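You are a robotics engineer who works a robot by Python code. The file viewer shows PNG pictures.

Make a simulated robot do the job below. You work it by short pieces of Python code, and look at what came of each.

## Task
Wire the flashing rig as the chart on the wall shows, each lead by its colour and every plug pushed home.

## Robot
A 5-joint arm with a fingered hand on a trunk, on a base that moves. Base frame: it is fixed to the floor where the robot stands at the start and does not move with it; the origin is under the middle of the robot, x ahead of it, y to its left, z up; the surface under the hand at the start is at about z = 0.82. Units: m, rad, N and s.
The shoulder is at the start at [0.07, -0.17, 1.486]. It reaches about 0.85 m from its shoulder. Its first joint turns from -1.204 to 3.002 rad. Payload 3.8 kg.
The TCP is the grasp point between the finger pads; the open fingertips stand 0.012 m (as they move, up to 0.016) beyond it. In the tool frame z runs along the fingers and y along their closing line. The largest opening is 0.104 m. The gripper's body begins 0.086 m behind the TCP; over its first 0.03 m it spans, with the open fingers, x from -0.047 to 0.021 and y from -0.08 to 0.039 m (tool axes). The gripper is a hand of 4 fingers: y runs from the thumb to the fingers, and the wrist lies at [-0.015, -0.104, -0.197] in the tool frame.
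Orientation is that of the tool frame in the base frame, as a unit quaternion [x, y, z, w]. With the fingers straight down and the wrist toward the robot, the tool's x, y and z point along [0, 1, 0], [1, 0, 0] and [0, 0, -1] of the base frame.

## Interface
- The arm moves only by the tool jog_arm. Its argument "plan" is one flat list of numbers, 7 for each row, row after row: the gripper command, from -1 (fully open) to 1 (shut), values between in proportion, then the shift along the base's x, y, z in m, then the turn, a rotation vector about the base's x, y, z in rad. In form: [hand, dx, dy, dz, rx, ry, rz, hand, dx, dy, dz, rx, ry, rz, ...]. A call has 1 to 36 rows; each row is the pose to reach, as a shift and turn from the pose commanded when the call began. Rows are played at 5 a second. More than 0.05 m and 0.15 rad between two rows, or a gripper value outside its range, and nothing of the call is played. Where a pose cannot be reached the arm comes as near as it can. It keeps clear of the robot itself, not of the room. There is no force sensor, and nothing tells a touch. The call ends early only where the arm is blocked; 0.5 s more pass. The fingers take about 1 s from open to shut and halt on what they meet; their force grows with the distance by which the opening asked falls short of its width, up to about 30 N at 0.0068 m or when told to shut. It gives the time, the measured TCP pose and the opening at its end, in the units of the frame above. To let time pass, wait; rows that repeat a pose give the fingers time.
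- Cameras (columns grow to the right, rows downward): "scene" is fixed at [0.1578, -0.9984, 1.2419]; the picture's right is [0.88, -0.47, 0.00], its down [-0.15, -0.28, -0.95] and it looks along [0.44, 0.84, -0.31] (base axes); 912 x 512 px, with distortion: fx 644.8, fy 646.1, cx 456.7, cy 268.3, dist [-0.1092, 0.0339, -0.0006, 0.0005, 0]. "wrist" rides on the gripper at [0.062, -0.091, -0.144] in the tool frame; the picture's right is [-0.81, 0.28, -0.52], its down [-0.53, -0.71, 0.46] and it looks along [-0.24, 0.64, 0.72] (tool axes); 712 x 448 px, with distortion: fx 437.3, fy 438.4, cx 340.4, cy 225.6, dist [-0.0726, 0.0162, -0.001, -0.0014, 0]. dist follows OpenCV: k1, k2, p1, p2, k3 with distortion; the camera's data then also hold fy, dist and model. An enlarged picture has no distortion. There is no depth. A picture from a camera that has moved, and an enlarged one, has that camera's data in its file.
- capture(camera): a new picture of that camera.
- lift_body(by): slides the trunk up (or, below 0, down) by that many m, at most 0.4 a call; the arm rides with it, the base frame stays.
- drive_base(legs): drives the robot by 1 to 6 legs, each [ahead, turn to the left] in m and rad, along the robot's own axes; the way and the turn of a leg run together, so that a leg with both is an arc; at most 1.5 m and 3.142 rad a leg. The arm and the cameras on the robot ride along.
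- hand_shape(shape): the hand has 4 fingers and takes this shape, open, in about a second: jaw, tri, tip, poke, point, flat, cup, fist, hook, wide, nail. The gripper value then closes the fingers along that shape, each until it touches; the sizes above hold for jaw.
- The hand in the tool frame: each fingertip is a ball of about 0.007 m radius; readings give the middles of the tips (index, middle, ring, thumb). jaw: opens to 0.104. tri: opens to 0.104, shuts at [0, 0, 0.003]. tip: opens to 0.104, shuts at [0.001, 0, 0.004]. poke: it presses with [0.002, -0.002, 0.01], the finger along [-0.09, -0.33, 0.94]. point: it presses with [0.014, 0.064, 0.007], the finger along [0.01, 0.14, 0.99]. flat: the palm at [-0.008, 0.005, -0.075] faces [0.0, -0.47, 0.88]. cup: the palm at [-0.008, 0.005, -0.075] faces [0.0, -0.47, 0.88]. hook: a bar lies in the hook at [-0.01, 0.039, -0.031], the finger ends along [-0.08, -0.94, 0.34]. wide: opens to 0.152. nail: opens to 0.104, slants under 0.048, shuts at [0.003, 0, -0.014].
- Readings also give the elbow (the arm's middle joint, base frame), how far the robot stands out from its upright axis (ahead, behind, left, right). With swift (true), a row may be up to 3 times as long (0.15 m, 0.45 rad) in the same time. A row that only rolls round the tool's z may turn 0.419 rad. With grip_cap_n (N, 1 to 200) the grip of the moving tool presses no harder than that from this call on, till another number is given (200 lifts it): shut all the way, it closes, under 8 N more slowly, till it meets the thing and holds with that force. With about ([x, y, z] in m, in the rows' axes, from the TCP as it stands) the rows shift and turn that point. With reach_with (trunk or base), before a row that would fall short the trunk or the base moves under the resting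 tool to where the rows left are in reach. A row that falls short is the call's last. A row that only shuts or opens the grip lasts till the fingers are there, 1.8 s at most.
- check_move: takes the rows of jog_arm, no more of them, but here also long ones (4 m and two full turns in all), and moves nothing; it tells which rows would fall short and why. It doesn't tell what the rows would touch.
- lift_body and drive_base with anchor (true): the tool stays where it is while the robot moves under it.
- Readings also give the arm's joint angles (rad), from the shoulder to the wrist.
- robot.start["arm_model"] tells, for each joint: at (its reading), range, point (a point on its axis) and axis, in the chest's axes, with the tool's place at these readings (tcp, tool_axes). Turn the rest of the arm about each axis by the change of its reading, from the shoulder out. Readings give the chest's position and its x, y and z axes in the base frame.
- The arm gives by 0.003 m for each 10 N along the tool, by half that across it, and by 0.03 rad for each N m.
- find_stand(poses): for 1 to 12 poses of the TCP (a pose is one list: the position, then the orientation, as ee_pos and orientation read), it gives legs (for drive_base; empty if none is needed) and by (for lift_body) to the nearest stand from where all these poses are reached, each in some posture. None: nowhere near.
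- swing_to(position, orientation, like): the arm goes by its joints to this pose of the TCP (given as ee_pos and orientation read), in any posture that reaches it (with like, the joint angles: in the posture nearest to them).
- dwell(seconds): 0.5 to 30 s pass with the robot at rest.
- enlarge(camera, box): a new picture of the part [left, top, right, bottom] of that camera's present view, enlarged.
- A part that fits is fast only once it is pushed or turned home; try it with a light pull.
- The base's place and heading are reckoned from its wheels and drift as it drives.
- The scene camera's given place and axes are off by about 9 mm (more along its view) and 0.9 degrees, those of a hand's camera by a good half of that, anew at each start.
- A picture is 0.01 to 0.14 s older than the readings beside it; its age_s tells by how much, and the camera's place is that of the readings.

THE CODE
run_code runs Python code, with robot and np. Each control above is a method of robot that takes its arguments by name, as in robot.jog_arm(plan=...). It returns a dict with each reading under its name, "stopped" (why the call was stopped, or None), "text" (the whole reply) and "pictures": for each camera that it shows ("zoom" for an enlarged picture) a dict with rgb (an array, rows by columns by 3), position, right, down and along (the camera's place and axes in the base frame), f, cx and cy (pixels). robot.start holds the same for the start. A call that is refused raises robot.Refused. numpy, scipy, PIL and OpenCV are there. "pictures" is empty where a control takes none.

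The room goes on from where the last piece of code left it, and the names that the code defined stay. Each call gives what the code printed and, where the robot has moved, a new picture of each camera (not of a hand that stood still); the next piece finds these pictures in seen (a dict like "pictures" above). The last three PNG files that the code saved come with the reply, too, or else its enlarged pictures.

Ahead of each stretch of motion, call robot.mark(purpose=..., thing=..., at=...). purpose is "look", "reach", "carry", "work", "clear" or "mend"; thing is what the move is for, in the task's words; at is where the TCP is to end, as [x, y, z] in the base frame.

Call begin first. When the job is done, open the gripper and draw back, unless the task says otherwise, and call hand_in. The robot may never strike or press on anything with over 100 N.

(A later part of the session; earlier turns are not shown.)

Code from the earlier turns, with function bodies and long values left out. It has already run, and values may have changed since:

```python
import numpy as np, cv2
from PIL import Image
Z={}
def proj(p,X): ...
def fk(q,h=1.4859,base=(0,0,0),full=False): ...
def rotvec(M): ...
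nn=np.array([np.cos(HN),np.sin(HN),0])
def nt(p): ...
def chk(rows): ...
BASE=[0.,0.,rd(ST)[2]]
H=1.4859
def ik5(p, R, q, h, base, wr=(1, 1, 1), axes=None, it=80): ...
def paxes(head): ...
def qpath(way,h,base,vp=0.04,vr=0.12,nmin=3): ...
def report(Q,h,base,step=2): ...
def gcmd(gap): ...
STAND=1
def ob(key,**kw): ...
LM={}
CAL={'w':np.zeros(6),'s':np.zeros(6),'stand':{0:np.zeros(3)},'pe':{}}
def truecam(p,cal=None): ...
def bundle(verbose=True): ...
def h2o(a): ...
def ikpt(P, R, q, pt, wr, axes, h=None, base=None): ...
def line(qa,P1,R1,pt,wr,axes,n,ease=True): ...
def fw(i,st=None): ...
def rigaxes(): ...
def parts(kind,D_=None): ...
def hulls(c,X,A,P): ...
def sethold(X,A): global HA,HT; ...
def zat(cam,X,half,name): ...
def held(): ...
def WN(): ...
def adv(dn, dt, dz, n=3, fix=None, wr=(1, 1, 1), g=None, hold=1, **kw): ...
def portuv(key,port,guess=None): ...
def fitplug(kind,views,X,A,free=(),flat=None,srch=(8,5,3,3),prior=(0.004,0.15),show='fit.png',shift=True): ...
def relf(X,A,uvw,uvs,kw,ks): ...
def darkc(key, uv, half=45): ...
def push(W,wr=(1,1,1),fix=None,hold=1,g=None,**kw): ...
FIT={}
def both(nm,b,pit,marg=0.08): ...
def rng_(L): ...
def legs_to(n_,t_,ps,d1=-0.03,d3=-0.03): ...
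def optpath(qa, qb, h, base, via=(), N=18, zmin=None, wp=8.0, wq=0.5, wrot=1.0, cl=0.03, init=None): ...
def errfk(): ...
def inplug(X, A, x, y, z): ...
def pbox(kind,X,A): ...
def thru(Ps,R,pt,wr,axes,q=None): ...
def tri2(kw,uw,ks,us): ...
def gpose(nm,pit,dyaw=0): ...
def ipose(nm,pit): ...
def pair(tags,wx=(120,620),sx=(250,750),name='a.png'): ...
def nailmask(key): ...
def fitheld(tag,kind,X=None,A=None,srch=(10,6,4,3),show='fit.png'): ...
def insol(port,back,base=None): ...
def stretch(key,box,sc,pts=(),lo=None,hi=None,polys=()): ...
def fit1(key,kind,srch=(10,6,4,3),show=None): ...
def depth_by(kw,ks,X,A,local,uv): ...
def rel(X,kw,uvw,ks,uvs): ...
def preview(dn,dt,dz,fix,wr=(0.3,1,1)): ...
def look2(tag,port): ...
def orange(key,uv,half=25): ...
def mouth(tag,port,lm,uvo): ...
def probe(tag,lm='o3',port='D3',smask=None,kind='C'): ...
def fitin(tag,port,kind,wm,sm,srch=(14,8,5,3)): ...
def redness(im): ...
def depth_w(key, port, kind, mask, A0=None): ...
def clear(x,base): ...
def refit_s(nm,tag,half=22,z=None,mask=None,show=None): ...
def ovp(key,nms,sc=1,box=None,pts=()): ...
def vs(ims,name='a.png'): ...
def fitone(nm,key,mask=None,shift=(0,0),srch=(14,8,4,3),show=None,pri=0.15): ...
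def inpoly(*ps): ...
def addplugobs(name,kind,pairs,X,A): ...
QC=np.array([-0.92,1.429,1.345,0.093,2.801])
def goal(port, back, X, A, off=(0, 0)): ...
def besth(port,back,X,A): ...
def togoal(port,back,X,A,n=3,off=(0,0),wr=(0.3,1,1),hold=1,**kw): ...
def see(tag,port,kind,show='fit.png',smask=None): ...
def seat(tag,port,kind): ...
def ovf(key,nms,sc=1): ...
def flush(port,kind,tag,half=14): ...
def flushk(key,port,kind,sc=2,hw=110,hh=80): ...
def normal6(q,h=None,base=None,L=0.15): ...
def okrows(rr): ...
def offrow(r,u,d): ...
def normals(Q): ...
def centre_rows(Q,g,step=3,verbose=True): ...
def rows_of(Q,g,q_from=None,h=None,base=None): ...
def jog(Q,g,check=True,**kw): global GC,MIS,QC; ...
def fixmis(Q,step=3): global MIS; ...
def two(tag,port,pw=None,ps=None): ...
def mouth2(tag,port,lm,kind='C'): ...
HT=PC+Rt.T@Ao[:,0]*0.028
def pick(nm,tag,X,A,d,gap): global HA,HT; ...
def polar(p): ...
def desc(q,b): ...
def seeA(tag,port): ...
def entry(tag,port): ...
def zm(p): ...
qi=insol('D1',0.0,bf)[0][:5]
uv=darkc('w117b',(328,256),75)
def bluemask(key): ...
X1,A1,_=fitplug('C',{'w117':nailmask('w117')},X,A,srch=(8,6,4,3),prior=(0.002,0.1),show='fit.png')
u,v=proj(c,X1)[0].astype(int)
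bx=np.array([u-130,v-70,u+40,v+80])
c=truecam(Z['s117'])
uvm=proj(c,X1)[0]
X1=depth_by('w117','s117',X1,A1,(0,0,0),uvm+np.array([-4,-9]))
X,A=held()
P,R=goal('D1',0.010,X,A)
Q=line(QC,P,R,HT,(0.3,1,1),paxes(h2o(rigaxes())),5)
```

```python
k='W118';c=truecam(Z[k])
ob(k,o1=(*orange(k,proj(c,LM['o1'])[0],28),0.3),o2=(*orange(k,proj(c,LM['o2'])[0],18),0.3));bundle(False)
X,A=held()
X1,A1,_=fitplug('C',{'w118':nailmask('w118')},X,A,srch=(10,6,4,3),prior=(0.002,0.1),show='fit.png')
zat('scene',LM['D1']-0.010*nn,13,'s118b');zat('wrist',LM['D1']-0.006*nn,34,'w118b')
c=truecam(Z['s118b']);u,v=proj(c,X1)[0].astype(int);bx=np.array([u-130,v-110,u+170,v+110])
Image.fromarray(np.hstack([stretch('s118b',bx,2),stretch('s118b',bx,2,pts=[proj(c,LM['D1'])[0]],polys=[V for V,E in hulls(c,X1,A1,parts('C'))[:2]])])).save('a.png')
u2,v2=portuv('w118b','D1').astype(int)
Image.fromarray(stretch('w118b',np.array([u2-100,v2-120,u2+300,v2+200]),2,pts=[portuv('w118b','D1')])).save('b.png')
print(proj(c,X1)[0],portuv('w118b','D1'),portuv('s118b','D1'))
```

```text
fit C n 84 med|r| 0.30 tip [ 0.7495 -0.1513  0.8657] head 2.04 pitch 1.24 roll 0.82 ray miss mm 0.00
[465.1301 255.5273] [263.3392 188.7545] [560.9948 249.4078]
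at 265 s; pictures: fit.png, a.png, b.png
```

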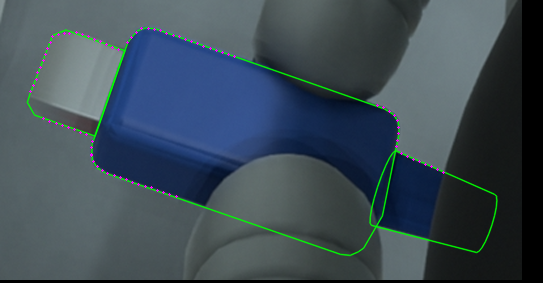

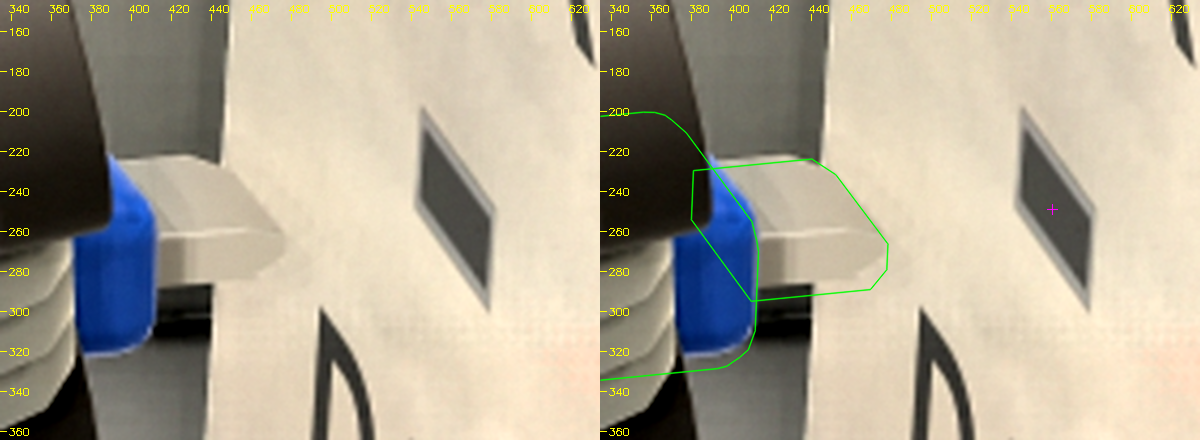

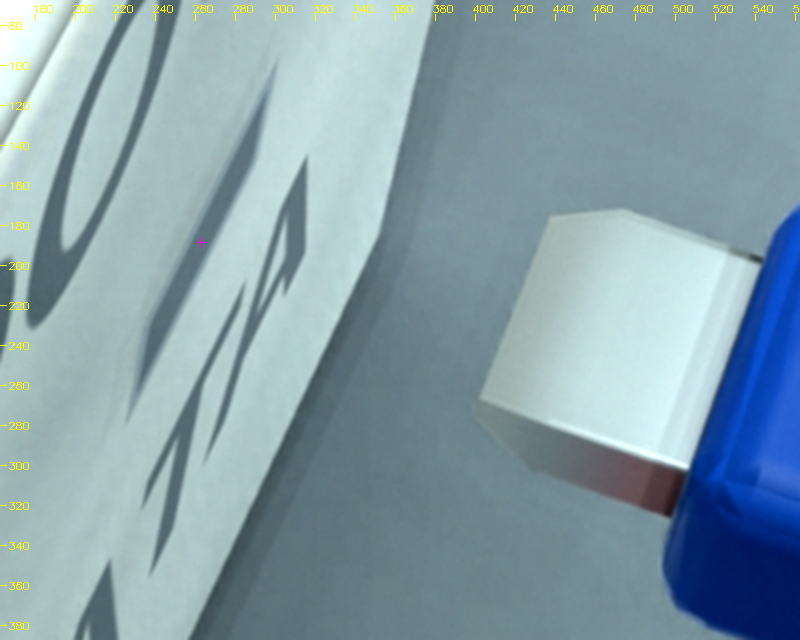

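```python
X1=depth_by('w118','s118b',X1,A1,(0,0,0),proj(c,X1)[0]+np.array([-1,-5]))
sethold(X1,A1);X,A=held();Aw=paxes(rigaxes());print('port-tip',1000*Aw.T@(LM['D1']-X))
print('tips in plug frame',[np.round(1000*A.T@(fw(i)-X),1) for i in (0,3)])
robot.mark(purpose='work',thing='blue lead, narrow plug into DOCK 1',at=[float(v) for v in fk(QC,H,BASE)[0]+0.016*nn])
togoal('D1',0.0012,X,A,2)
X,A=mouth2('119','D1','o1')
```

```text
depth shift mm -0.46 resid px [-0.  0.]
HT [ 0.0252 -0.0022 -0.0028] axis [ 0.9494 -0.0532  0.3096]
port-tip [ 9.4184  0.7537 -0.8624]
tips in plug frame [array([-23.3, -11.2,   3.6]), array([-24.5,  12.7,   4.6])]
end err mm 0.01 rot [ 2.89 -0.03  0.09] q [ 0.48  0.82  0.74 -1.64  2.33]
t 265.8 stop None gap 0.0076 ee(nt) [ 0.7319 -0.1562  0.8541] ee-fk mm [-0.  -2.6  1.1] rot deg [-0.09 -0.2   0.46] dq [-0.001  0.005 -0.005  0.013 -0.005] dh 0.0004 tips [0.0044, 0.0105, -0.0123] [0.0018, -0.0131, -0.0148]
fit C n 81 med|r| 0.28 tip [ 0.758  -0.1507  0.8648] head 0.56 pitch 0.97 roll 4.15 ray miss mm 0.00
port-tip (wrist only) [0.8934 0.4272 0.4099]
at 266 s; pictures: scene, wrist, a.png
```

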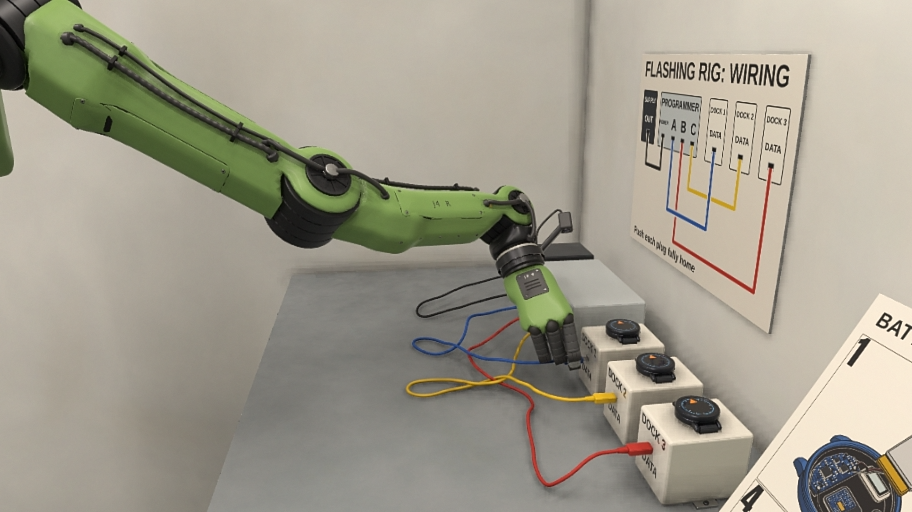

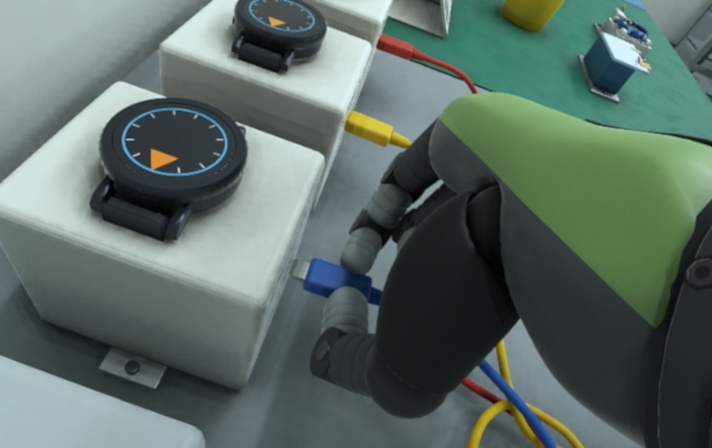

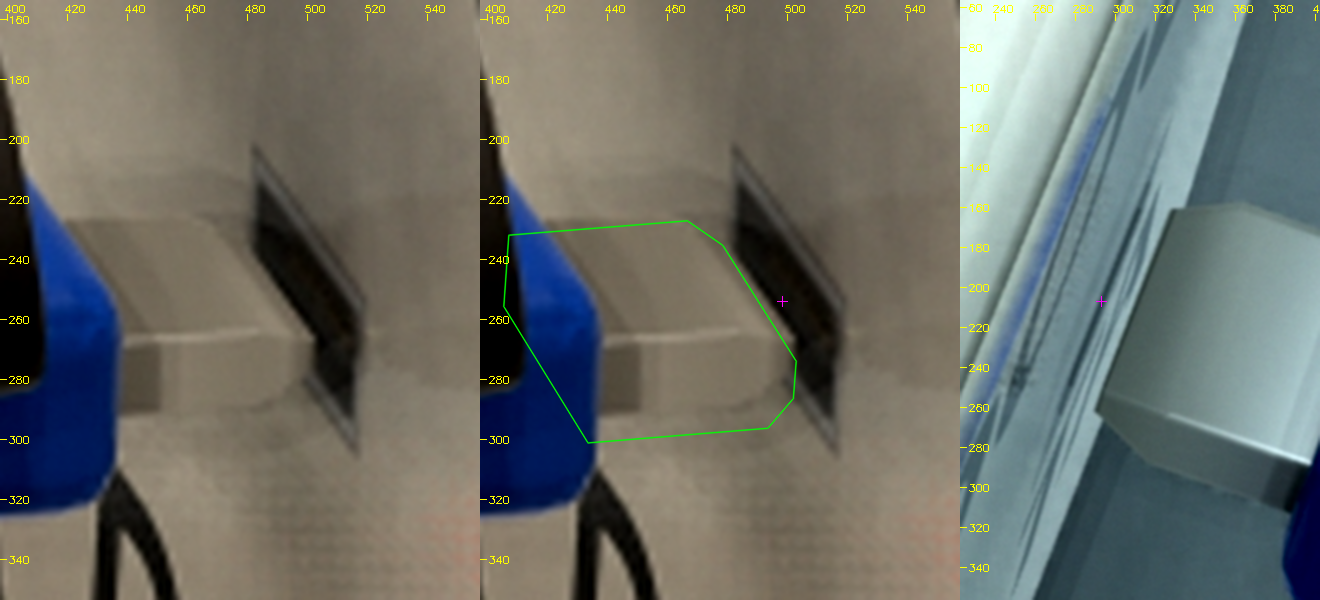

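```python
c=truecam(Z['s119b'])
X=depth_by('w119','s119b',X,A,(0,0,0),proj(c,X)[0]+np.array([-1,-5.5]));print('port-tip',1000*Aw.T@(LM['D1']-X))
sethold(X,A)
adv(4.2,0.3,0,2,wr=(0.3,1,1))
entry('120','D1')
X,A=held();X1,A1=fit1('w120b','C',show='fit.png') if False else (X,A)
print('rigid depth',-1000*Aw.T@(LM['D1']-X))
```

```text
depth shift mm -0.51 resid px [ 0.1 -0. ]
port-tip [ 0.9107  0.1381 -0.0065]
HT [ 0.0252 -0.0024 -0.0033] axis [ 0.9541 -0.058   0.2939]
end err mm 0.00 rot [ 0.72 -0.01  0.02] q [ 0.5   0.82  0.7  -1.62  2.32]
t 266.9 stop None gap 0.0075 ee(nt) [ 0.7348 -0.1543  0.8542] ee-fk mm [-1.3 -1.1  1.2] rot deg [-0.14 -0.34  0.06] dq [-0.003  0.003 -0.005  0.01   0.001] dh 0.0002 tips [0.0044, 0.0105, -0.0123] [0.0022, -0.0136, -0.0156]
rigid depth [2.1249 0.6863 0.0886]
at 267 s; pictures: scene, wrist, a.png
```

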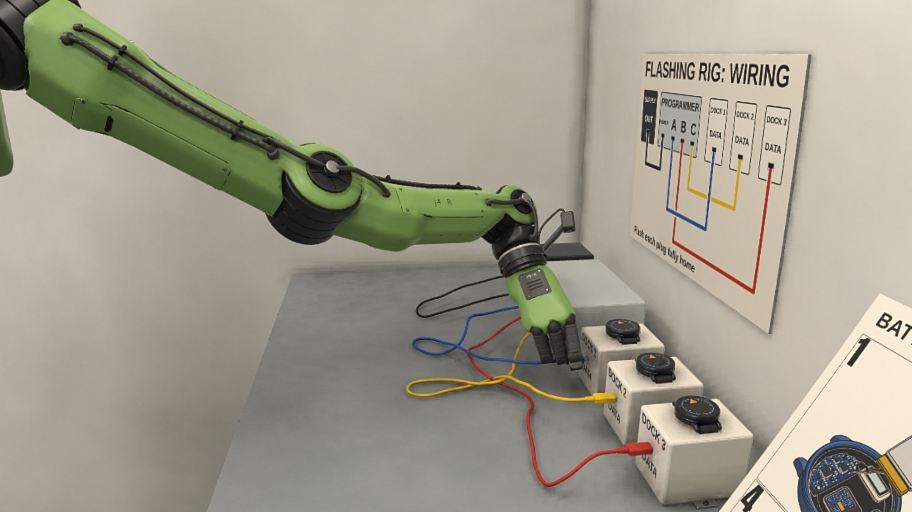

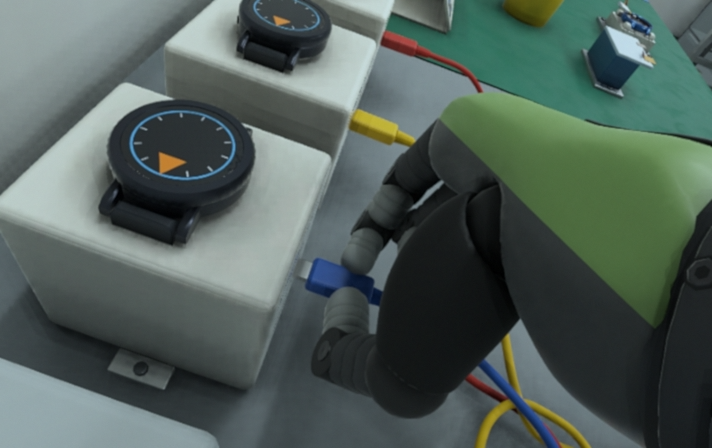

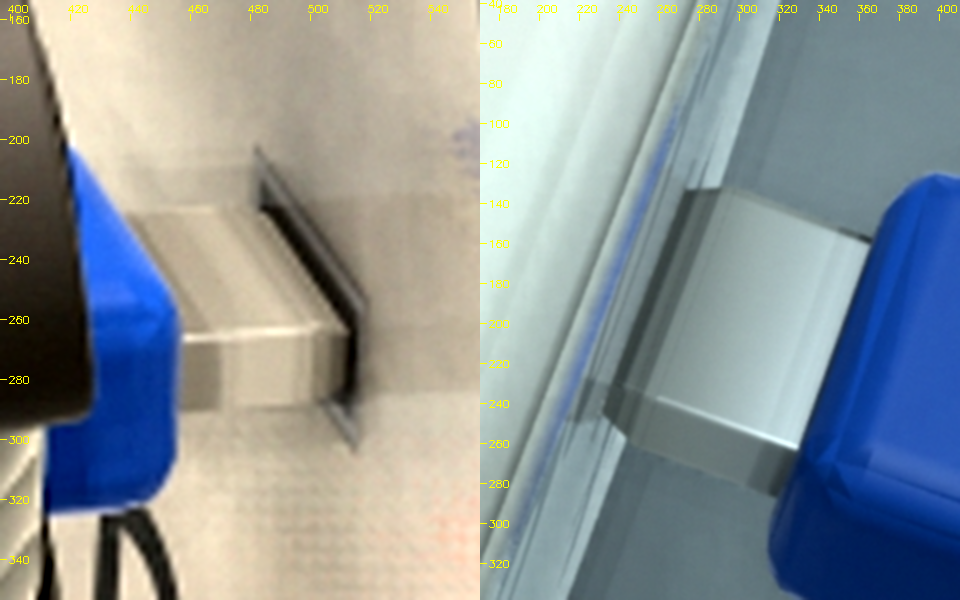

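```python
push([(0,0,0),(2,0.7,0.1),(4.5,1.8,0.2)],wr=(0.3,1,1),hold=0,grip_cap_n=200)
entry('121','D1')
X,A=held();print('rigid depth',-1000*Aw.T@(LM['D1']-X))
print('tips rel port',[np.round(1000*Aw.T@(fw(i)-LM['D1']),1) for i in (0,3)])
zat('wrist',LM['D1']-0.014*nn,60,'w121');zat('scene',LM['D1']-0.014*nn,22,'s121')
FIT['hC']=(LM['D1']+Aw[:,0]*0.003,Aw)
vs([ovp('w121',['hC']),ovp('s121',['hC'])],'b.png')
```

```text
end rot err [ 0.98 -0.02  0.03] pos 0.00
t 267.9 stop None gap 0.0055 ee(nt) [ 0.7373 -0.153   0.8545] ee-fk mm [-3.3 -1.8  1.3] rot deg [-0.13 -0.4  -0.16] dq [-0.007  0.002  0.005 -0.001  0.007] dh -0.0001 tips [0.0044, 0.0105, -0.0123] [0.0022, -0.0122, -0.0164]
rigid depth [4.1155 2.1765 1.2223]
tips rel port [array([-19.2,  -9.3,   3.4]), array([-21.3,  13.6,   6.3])]
at 268 s; pictures: scene, wrist, a.png, b.png
```

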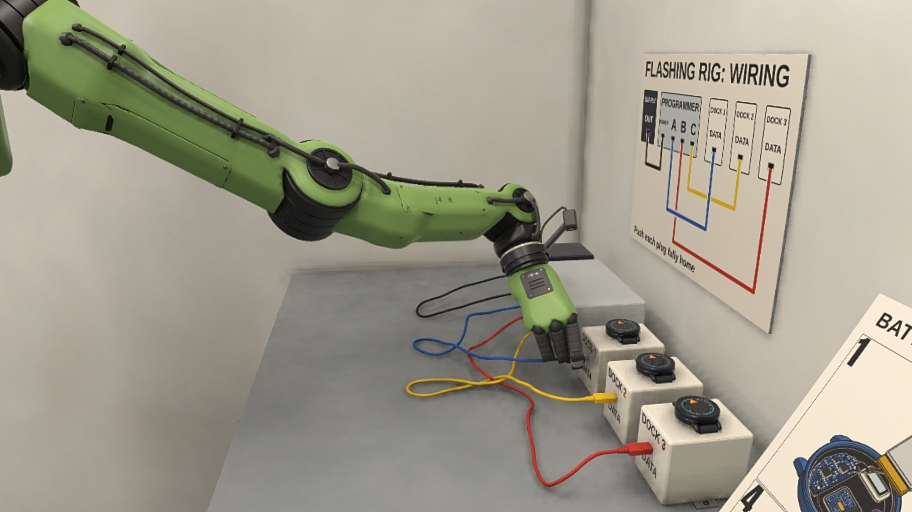

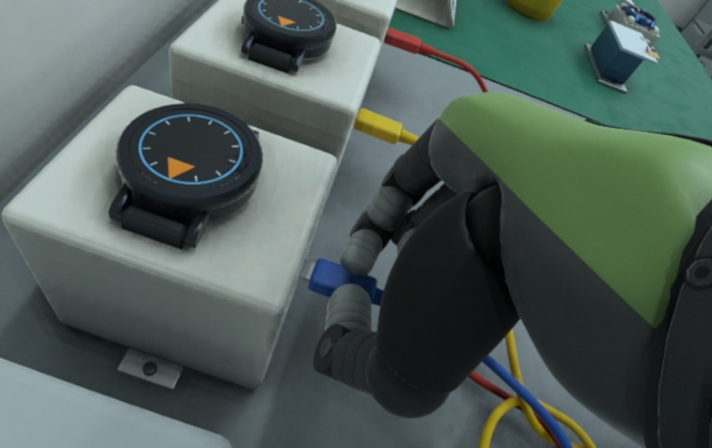

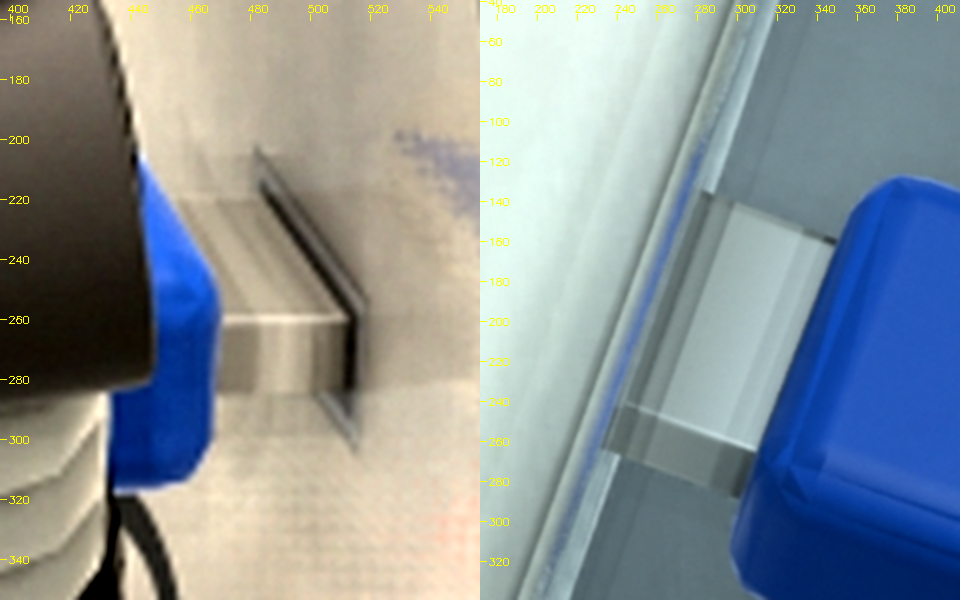

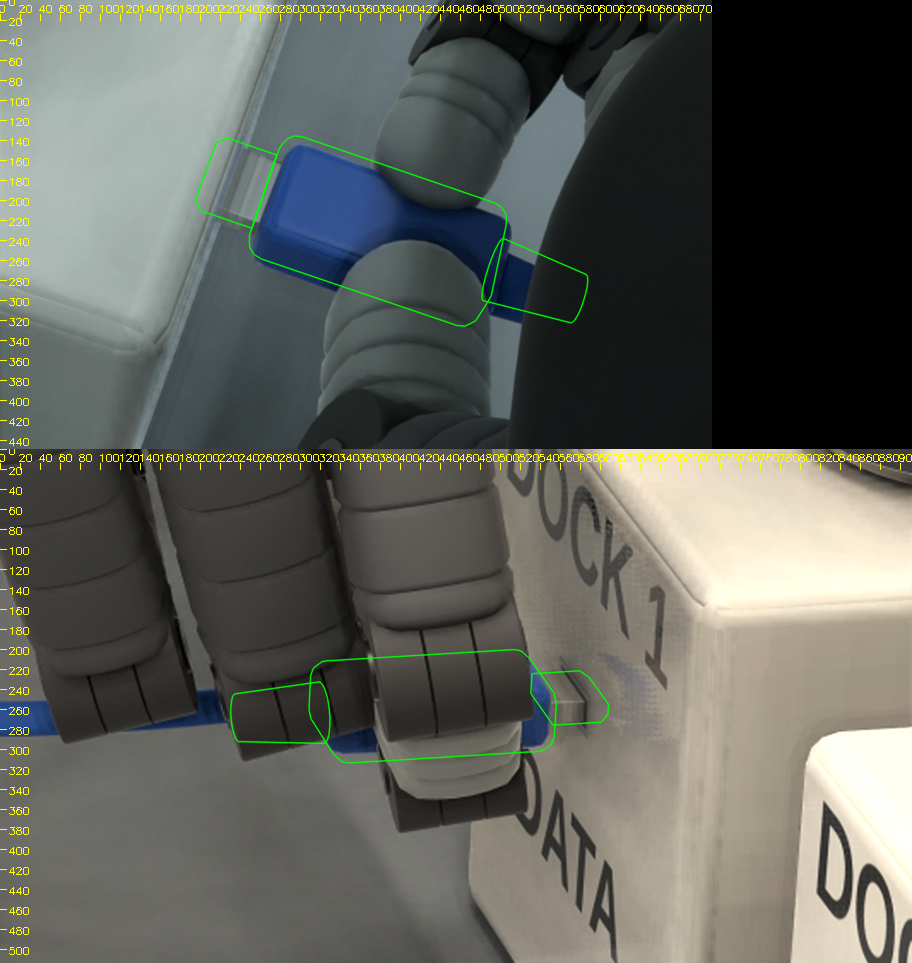

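```python
push([(2.5,0.2,-0.6),(5,0.9,-1.0)],wr=(0.3,1,1),hold=0)
entry('122','D1')
X,A=held();print('rigid depth',-1000*Aw.T@(LM['D1']-X))
print('tips rel port',[np.round(1000*Aw.T@(fw(i)-LM['D1']),1) for i in (0,3)])
zat('wrist',LM['D1']-0.014*nn,60,'w122');zat('scene',LM['D1']-0.014*nn,22,'s122')
FIT['hC']=(LM['D1']+Aw[:,0]*0.004,Aw)
vs([ovp('w122',['hC']),ovp('s122',['hC'])],'b.png')
```

```text
end rot err [ 1.11 -0.03  0.04] pos 0.00
t 269.1 stop None gap 0.0055 ee(nt) [ 0.7422 -0.1528  0.8543] ee-fk mm [-3.4 -2.7  2.2] rot deg [ 0.1  -0.53 -0.36] dq [-0.003  0.003 -0.001  0.003  0.01 ] dh 0.0015 tips [0.0025, 0.0101, -0.0133] [0.0007, -0.0106, -0.0158]
rigid depth [9.2305 2.0095 0.0984]
tips rel port [array([-16.2,  -9. ,   2.3]), array([-17.5,  11.8,   4.3])]
at 269 s; pictures: scene, wrist, a.png, b.png
```

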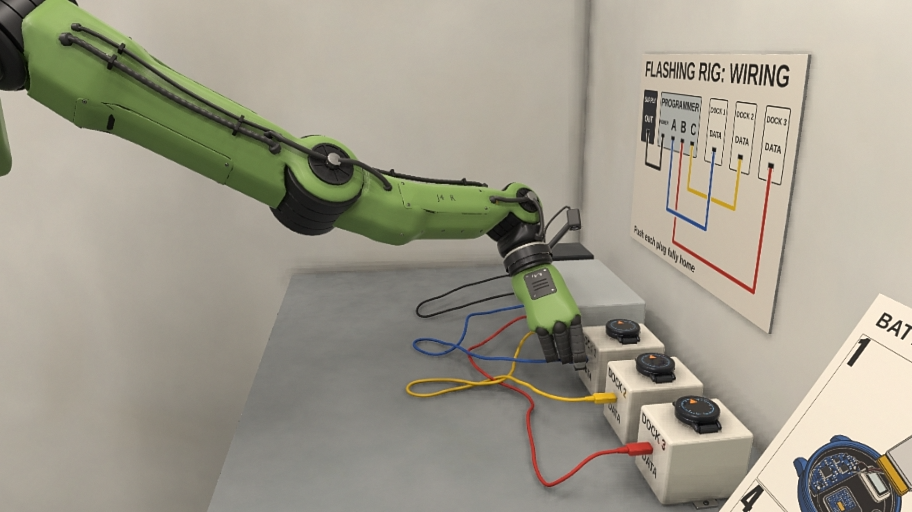

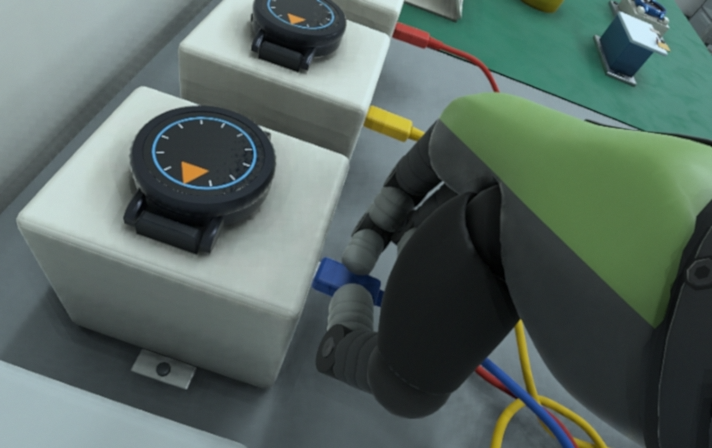

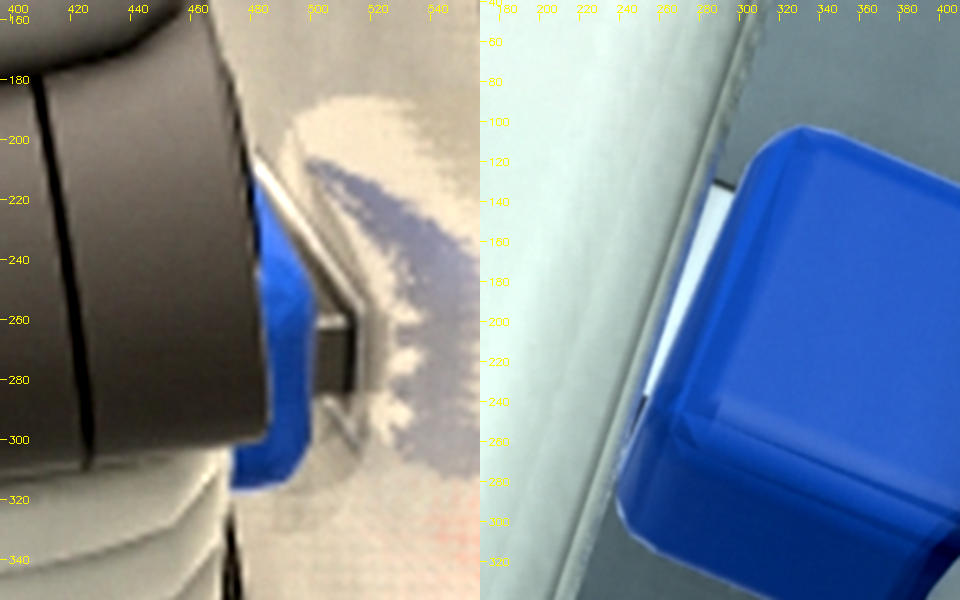

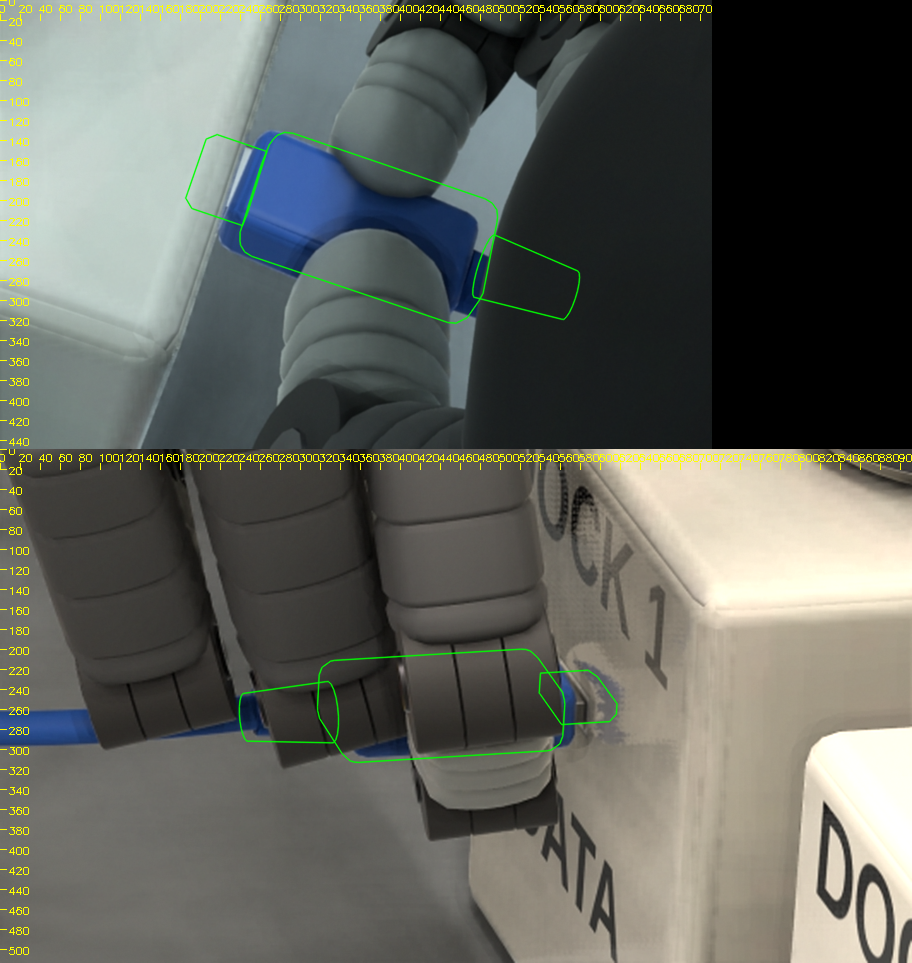

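```python
push([(1.6,-0.3,-0.2),(3.0,-0.3,-0.3)],wr=(0.3,1,1),hold=0)
entry('123','D1')
X,A=held();print('rigid depth',-1000*Aw.T@(LM['D1']-X))
print('tips rel port',[np.round(1000*Aw.T@(fw(i)-LM['D1']),1) for i in (0,3)])
zat('wrist',LM['D1']-0.014*nn,60,'w123');zat('scene',LM['D1']-0.014*nn,22,'s123')
FIT['hC']=(LM['D1']+Aw[:,0]*0.0066,Aw)
vs([ovp('w123',['hC']),ovp('s123',['hC'])],'b.png')
```

```text
end rot err [ 0.58 -0.02  0.02] pos 0.00
t 270.1 stop None gap 0.0054 ee(nt) [ 0.7429 -0.1525  0.8554] ee-fk mm [-5.7 -2.2  3.6] rot deg [-0.11 -0.09 -0.19] dq [-0.     0.003 -0.003 -0.003  0.   ] dh -0.0001 tips [0.0025, 0.0101, -0.0133] [0.0007, -0.0106, -0.0158]
rigid depth [9.8218 1.9876 0.5149]
tips rel port [array([-15.6,  -9.1,   2.8]), array([-16.8,  11.7,   5. ])]
at 270 s; pictures: scene, wrist, a.png, b.png
```

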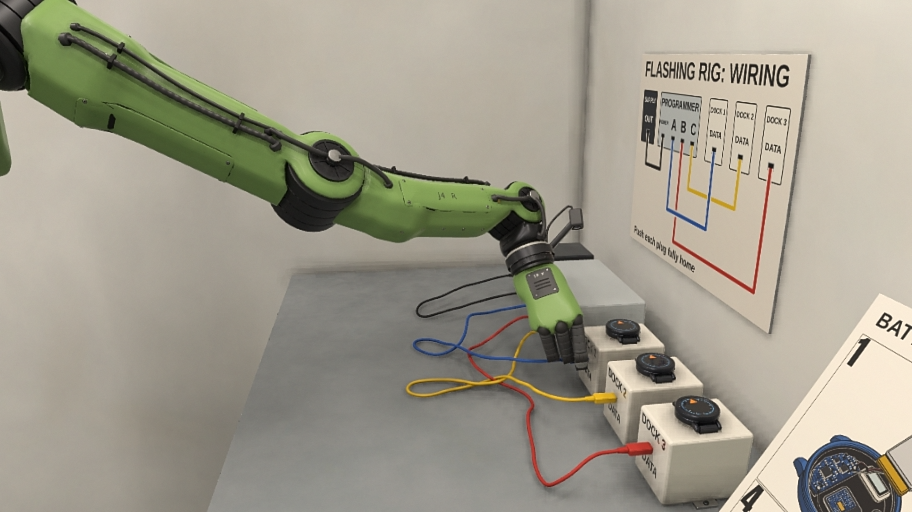

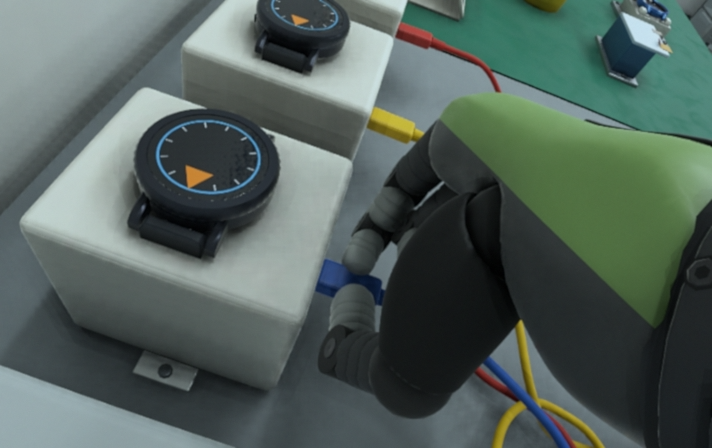

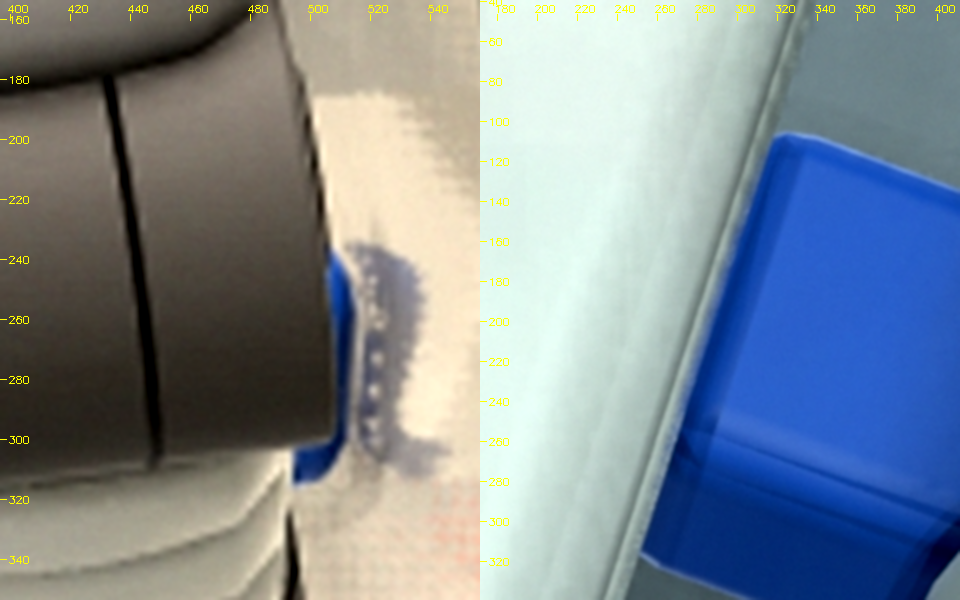

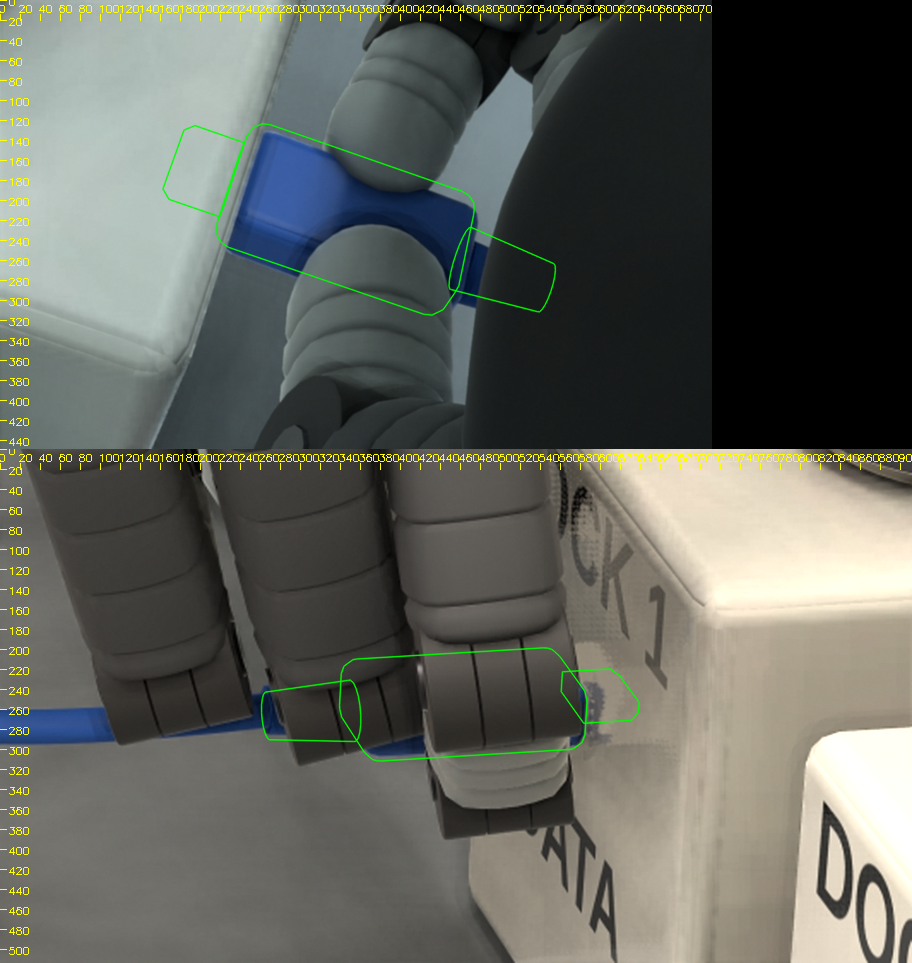

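```python
c=truecam(Z['s123b']);u,v=proj(c,LM['D1'])[0].astype(int);bx=np.array([u-30,v-40,u+60,v+90])
pl=[V for V,E in hulls(c,LM['D1']+Aw[:,0]*0.0066,Aw,parts('C'))[1:2]]
a=np.hstack([stretch('s123b',bx,5),stretch('s123b',bx,5,polys=pl)])
Image.fromarray(a).save('a.png')
print(pl[0][pl[0][:,0].argmax()], np.linalg.norm(proj(c,LM['D1']+0.001*nn)[0]-proj(c,LM['D1'])[0]))
vs([flush('D2','C','123d2',12),flush('D3','C','123d3',12)],'b.png')
```

```text
[515.2017 260.8837] 10.63621069857429
at 270 s; pictures: a.png, b.png
```

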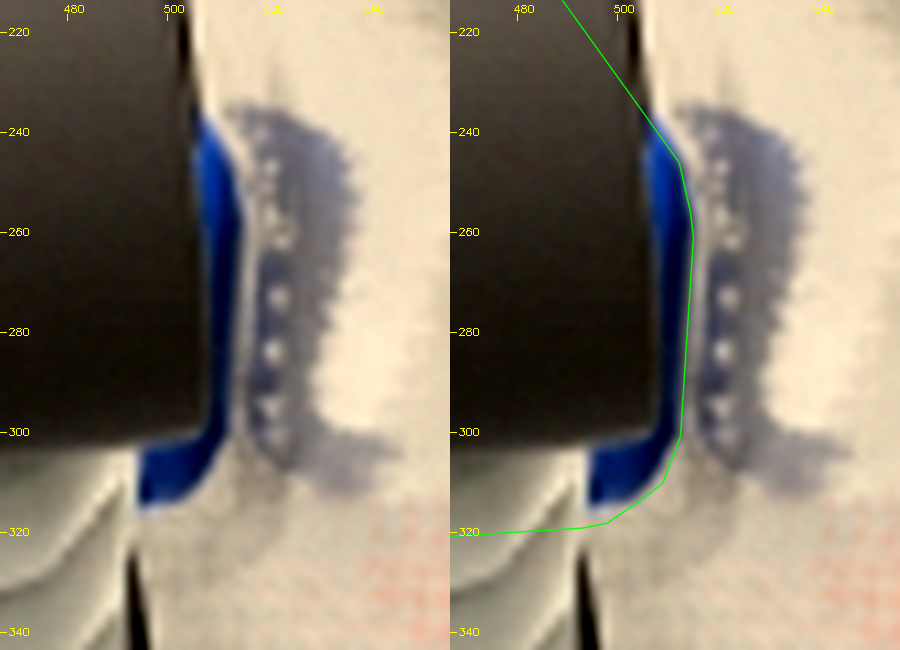

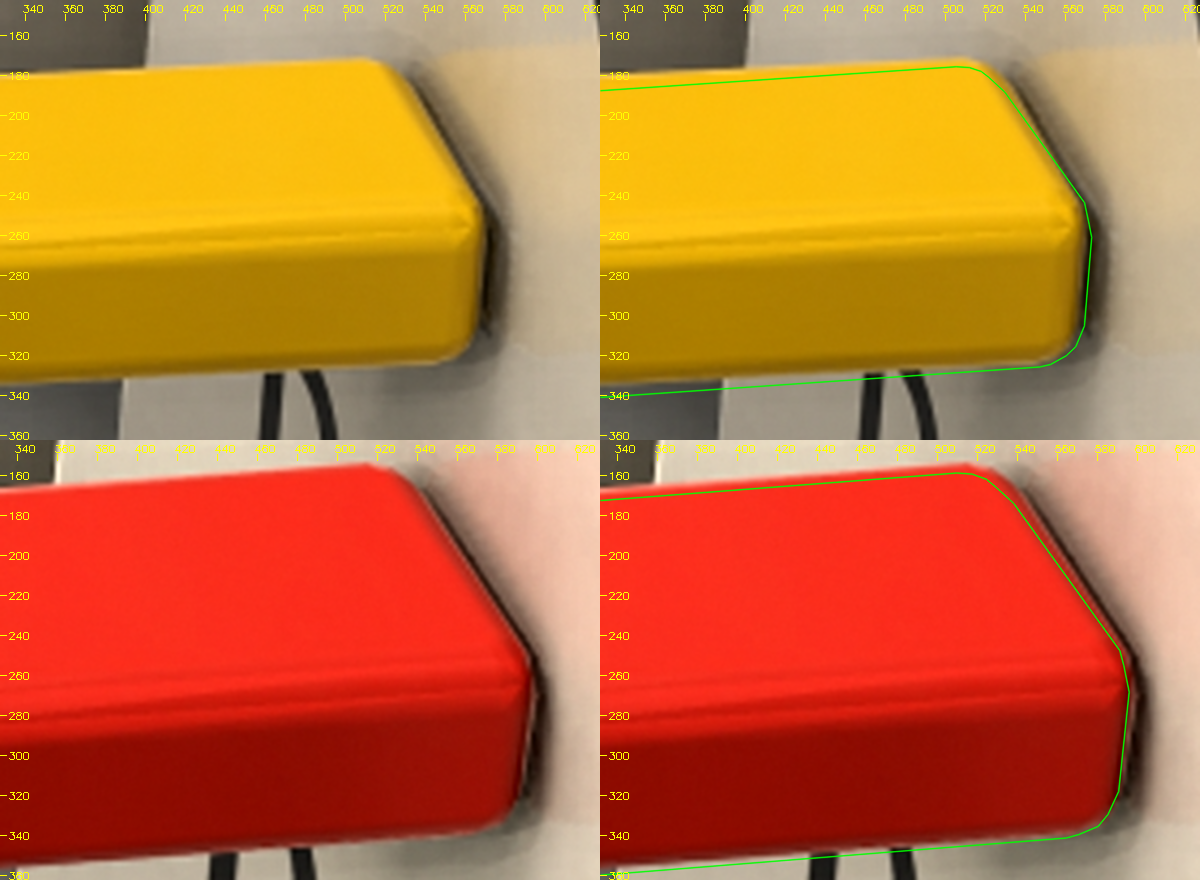

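```python
p,_=fk(QC,H,BASE)
robot.mark(purpose='clear',thing='blue lead, narrow plug',at=[float(v) for v in p-0.034*nn+np.array([0,0,0.036])])
go=gcmd(0.0225)
push([(-4,-0.8,1.2),(-5,-0.8,1.5),(-12,-0.5,9),(-22,0,22),(-34,1,36)],wr=(0.15,1,0.6),hold=0,g=[1,go,go,go,go])
vs([flush('D1','C','124',12),flush('D2','C','124b',12)],'a.png')
zat('wrist',LM['D1']-0.012*nn,45,'w124');Image.fromarray(Z['w124']['rgb']).save('b.png')
```

```text
end rot err [-7.4   0.   -0.13] pos 0.00
t 271.6 stop None gap 0.022 ee(nt) [ 0.7166 -0.1532  0.8901] ee-fk mm [ 2.  -2.4  2.1] rot deg [-0.02 -0.3   0.3 ] dq [ 0.004  0.008 -0.017  0.019 -0.006] dh 0.0019 tips [0.0023, 0.0192, -0.0133] [0.0018, -0.019, -0.0148]
at 272 s; pictures: scene, wrist, a.png, b.png
```

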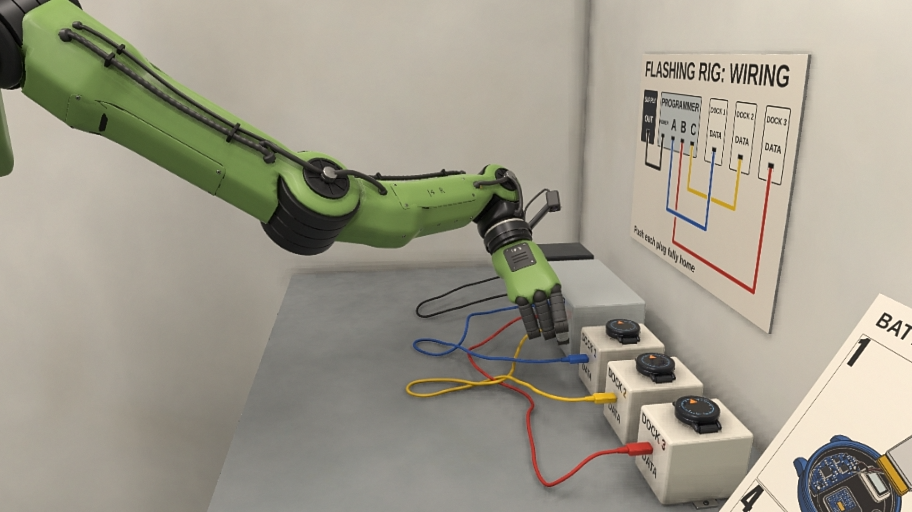

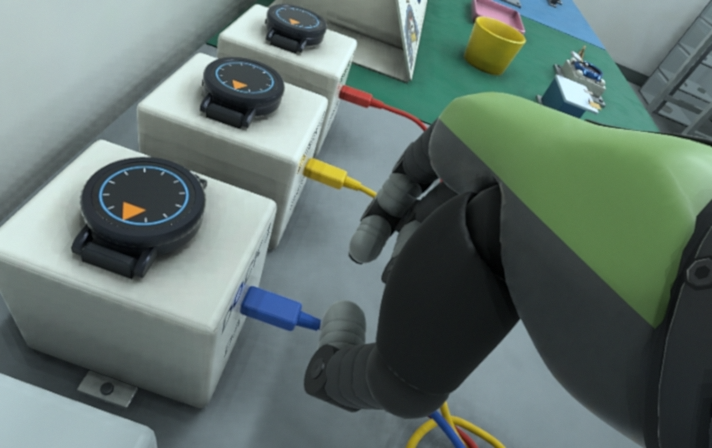

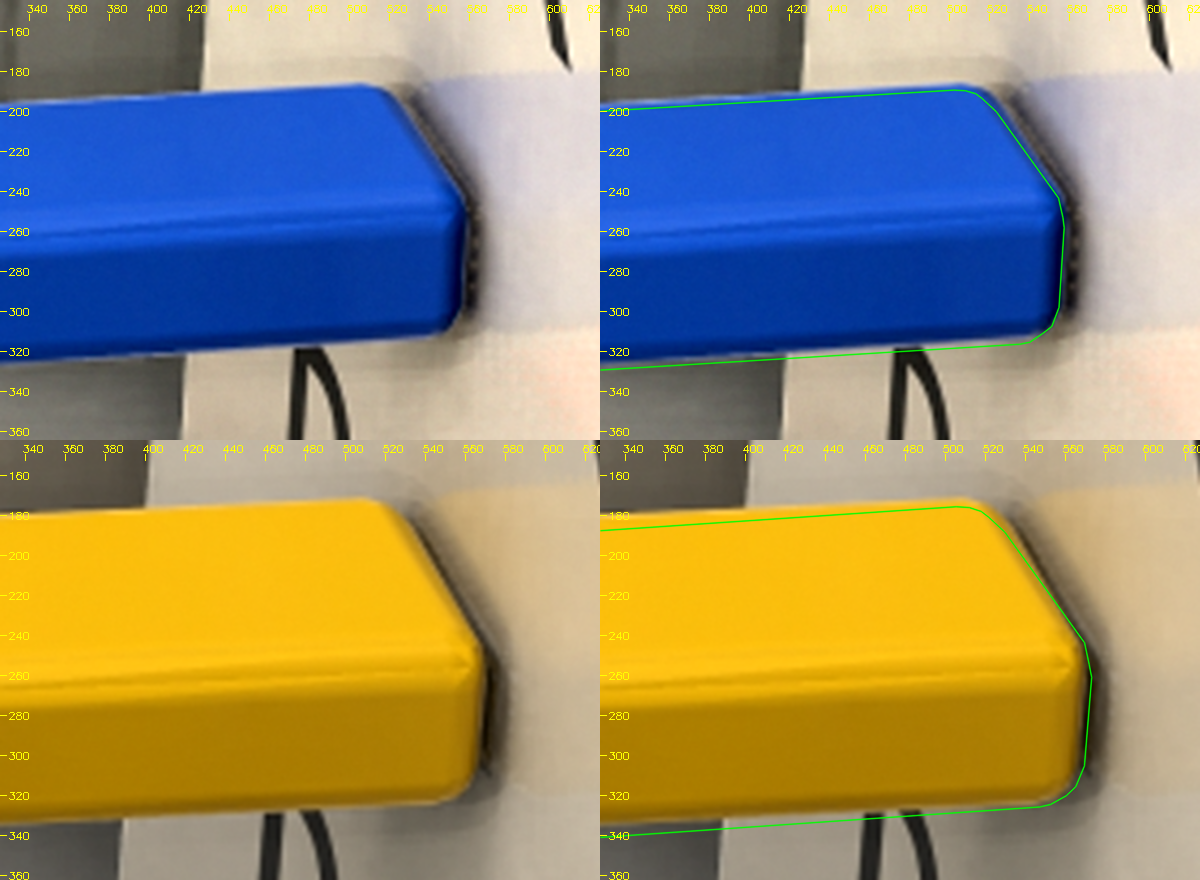

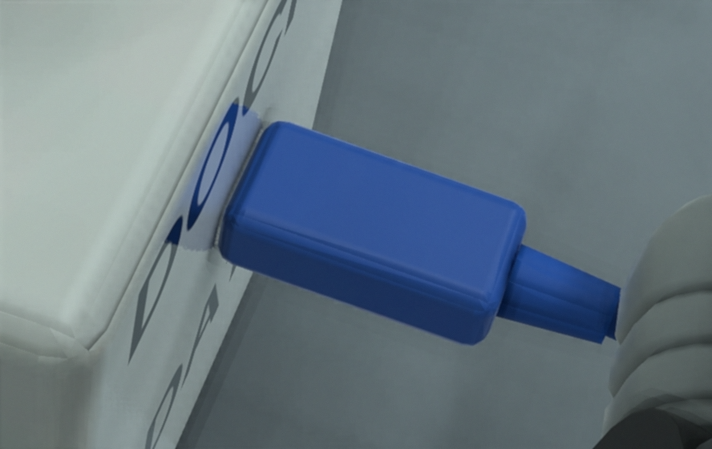

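```python
p,R=fk(QC,H,BASE)
qe,e,er=ik5(p-0.15*nn+np.array([0,0,0.15]),R,QC,H,BASE,(0.1,0.1,0.3),paxes(h2o(rigaxes())));print(np.round(qe,2),e,er)
Q=qpath([QC,qe],H,BASE,0.035,0.12);report(Q,H,BASE,2)
g=list(np.clip(np.linspace(go+0.4,-1.3,len(Q)),-1,go))
fixmis(Q,4);print(chk(rows_of(Q,g)))
```

```text
[ 0.29  0.92  2.41 -1.99  2.35] 0.27071978743188213 [ 29.5776 -38.1046  52.2284]
0 [ 0.4   0.85  0.99 -1.85  2.33] [ 0.717 -0.142  0.895] cl 0.065 xhead 0 z [ 0.33 -0.1  -0.94]
2 [ 0.38  0.86  1.18 -1.86  2.33] [ 0.723 -0.098  0.931] cl 0.088 xhead 5 z [ 0.42 -0.   -0.91]
4 [ 0.36  0.87  1.4  -1.89  2.34] [ 0.716 -0.049  0.979] cl 0.127 xhead 11 z [ 0.5   0.13 -0.85]
6 [ 0.35  0.88  1.62 -1.91  2.34] [ 0.697 -0.005  1.028] cl 0.173 xhead 17 z [ 0.56  0.27 -0.78]
8 [ 0.33  0.89  1.85 -1.93  2.34] [0.664 0.031 1.077] cl 0.206 xhead 23 z [ 0.59  0.41 -0.7 ]
10 [ 0.31  0.91  2.07 -1.95  2.35] [0.621 0.057 1.123] cl 0.207 xhead 30 z [ 0.59  0.54 -0.6 ]
12 [ 0.3   0.92  2.3  -1.98  2.35] [0.568 0.073 1.165] cl 0.209 xhead 37 z [ 0.55  0.67 -0.5 ]
14 [ 0.29  0.92  2.41 -1.99  2.35] [0.54  0.076 1.183] cl 0.210 xhead 42 z [ 0.52  0.73 -0.45]
centres {0: 0.0, 4: -1.25, 8: -0.5, 12: -1.5, 14: -1.0} widths [4.5, 5.0, 5.0, 4.5, 4.5]
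MIS [ 1.2258 -0.9551 -0.0144] [ 0.1886  0.1014 -0.0129] resid [ 0.39 -0.57  0.4  -0.45  0.08]
every row is in reach
at 272 s; pictures: scene, wrist
```

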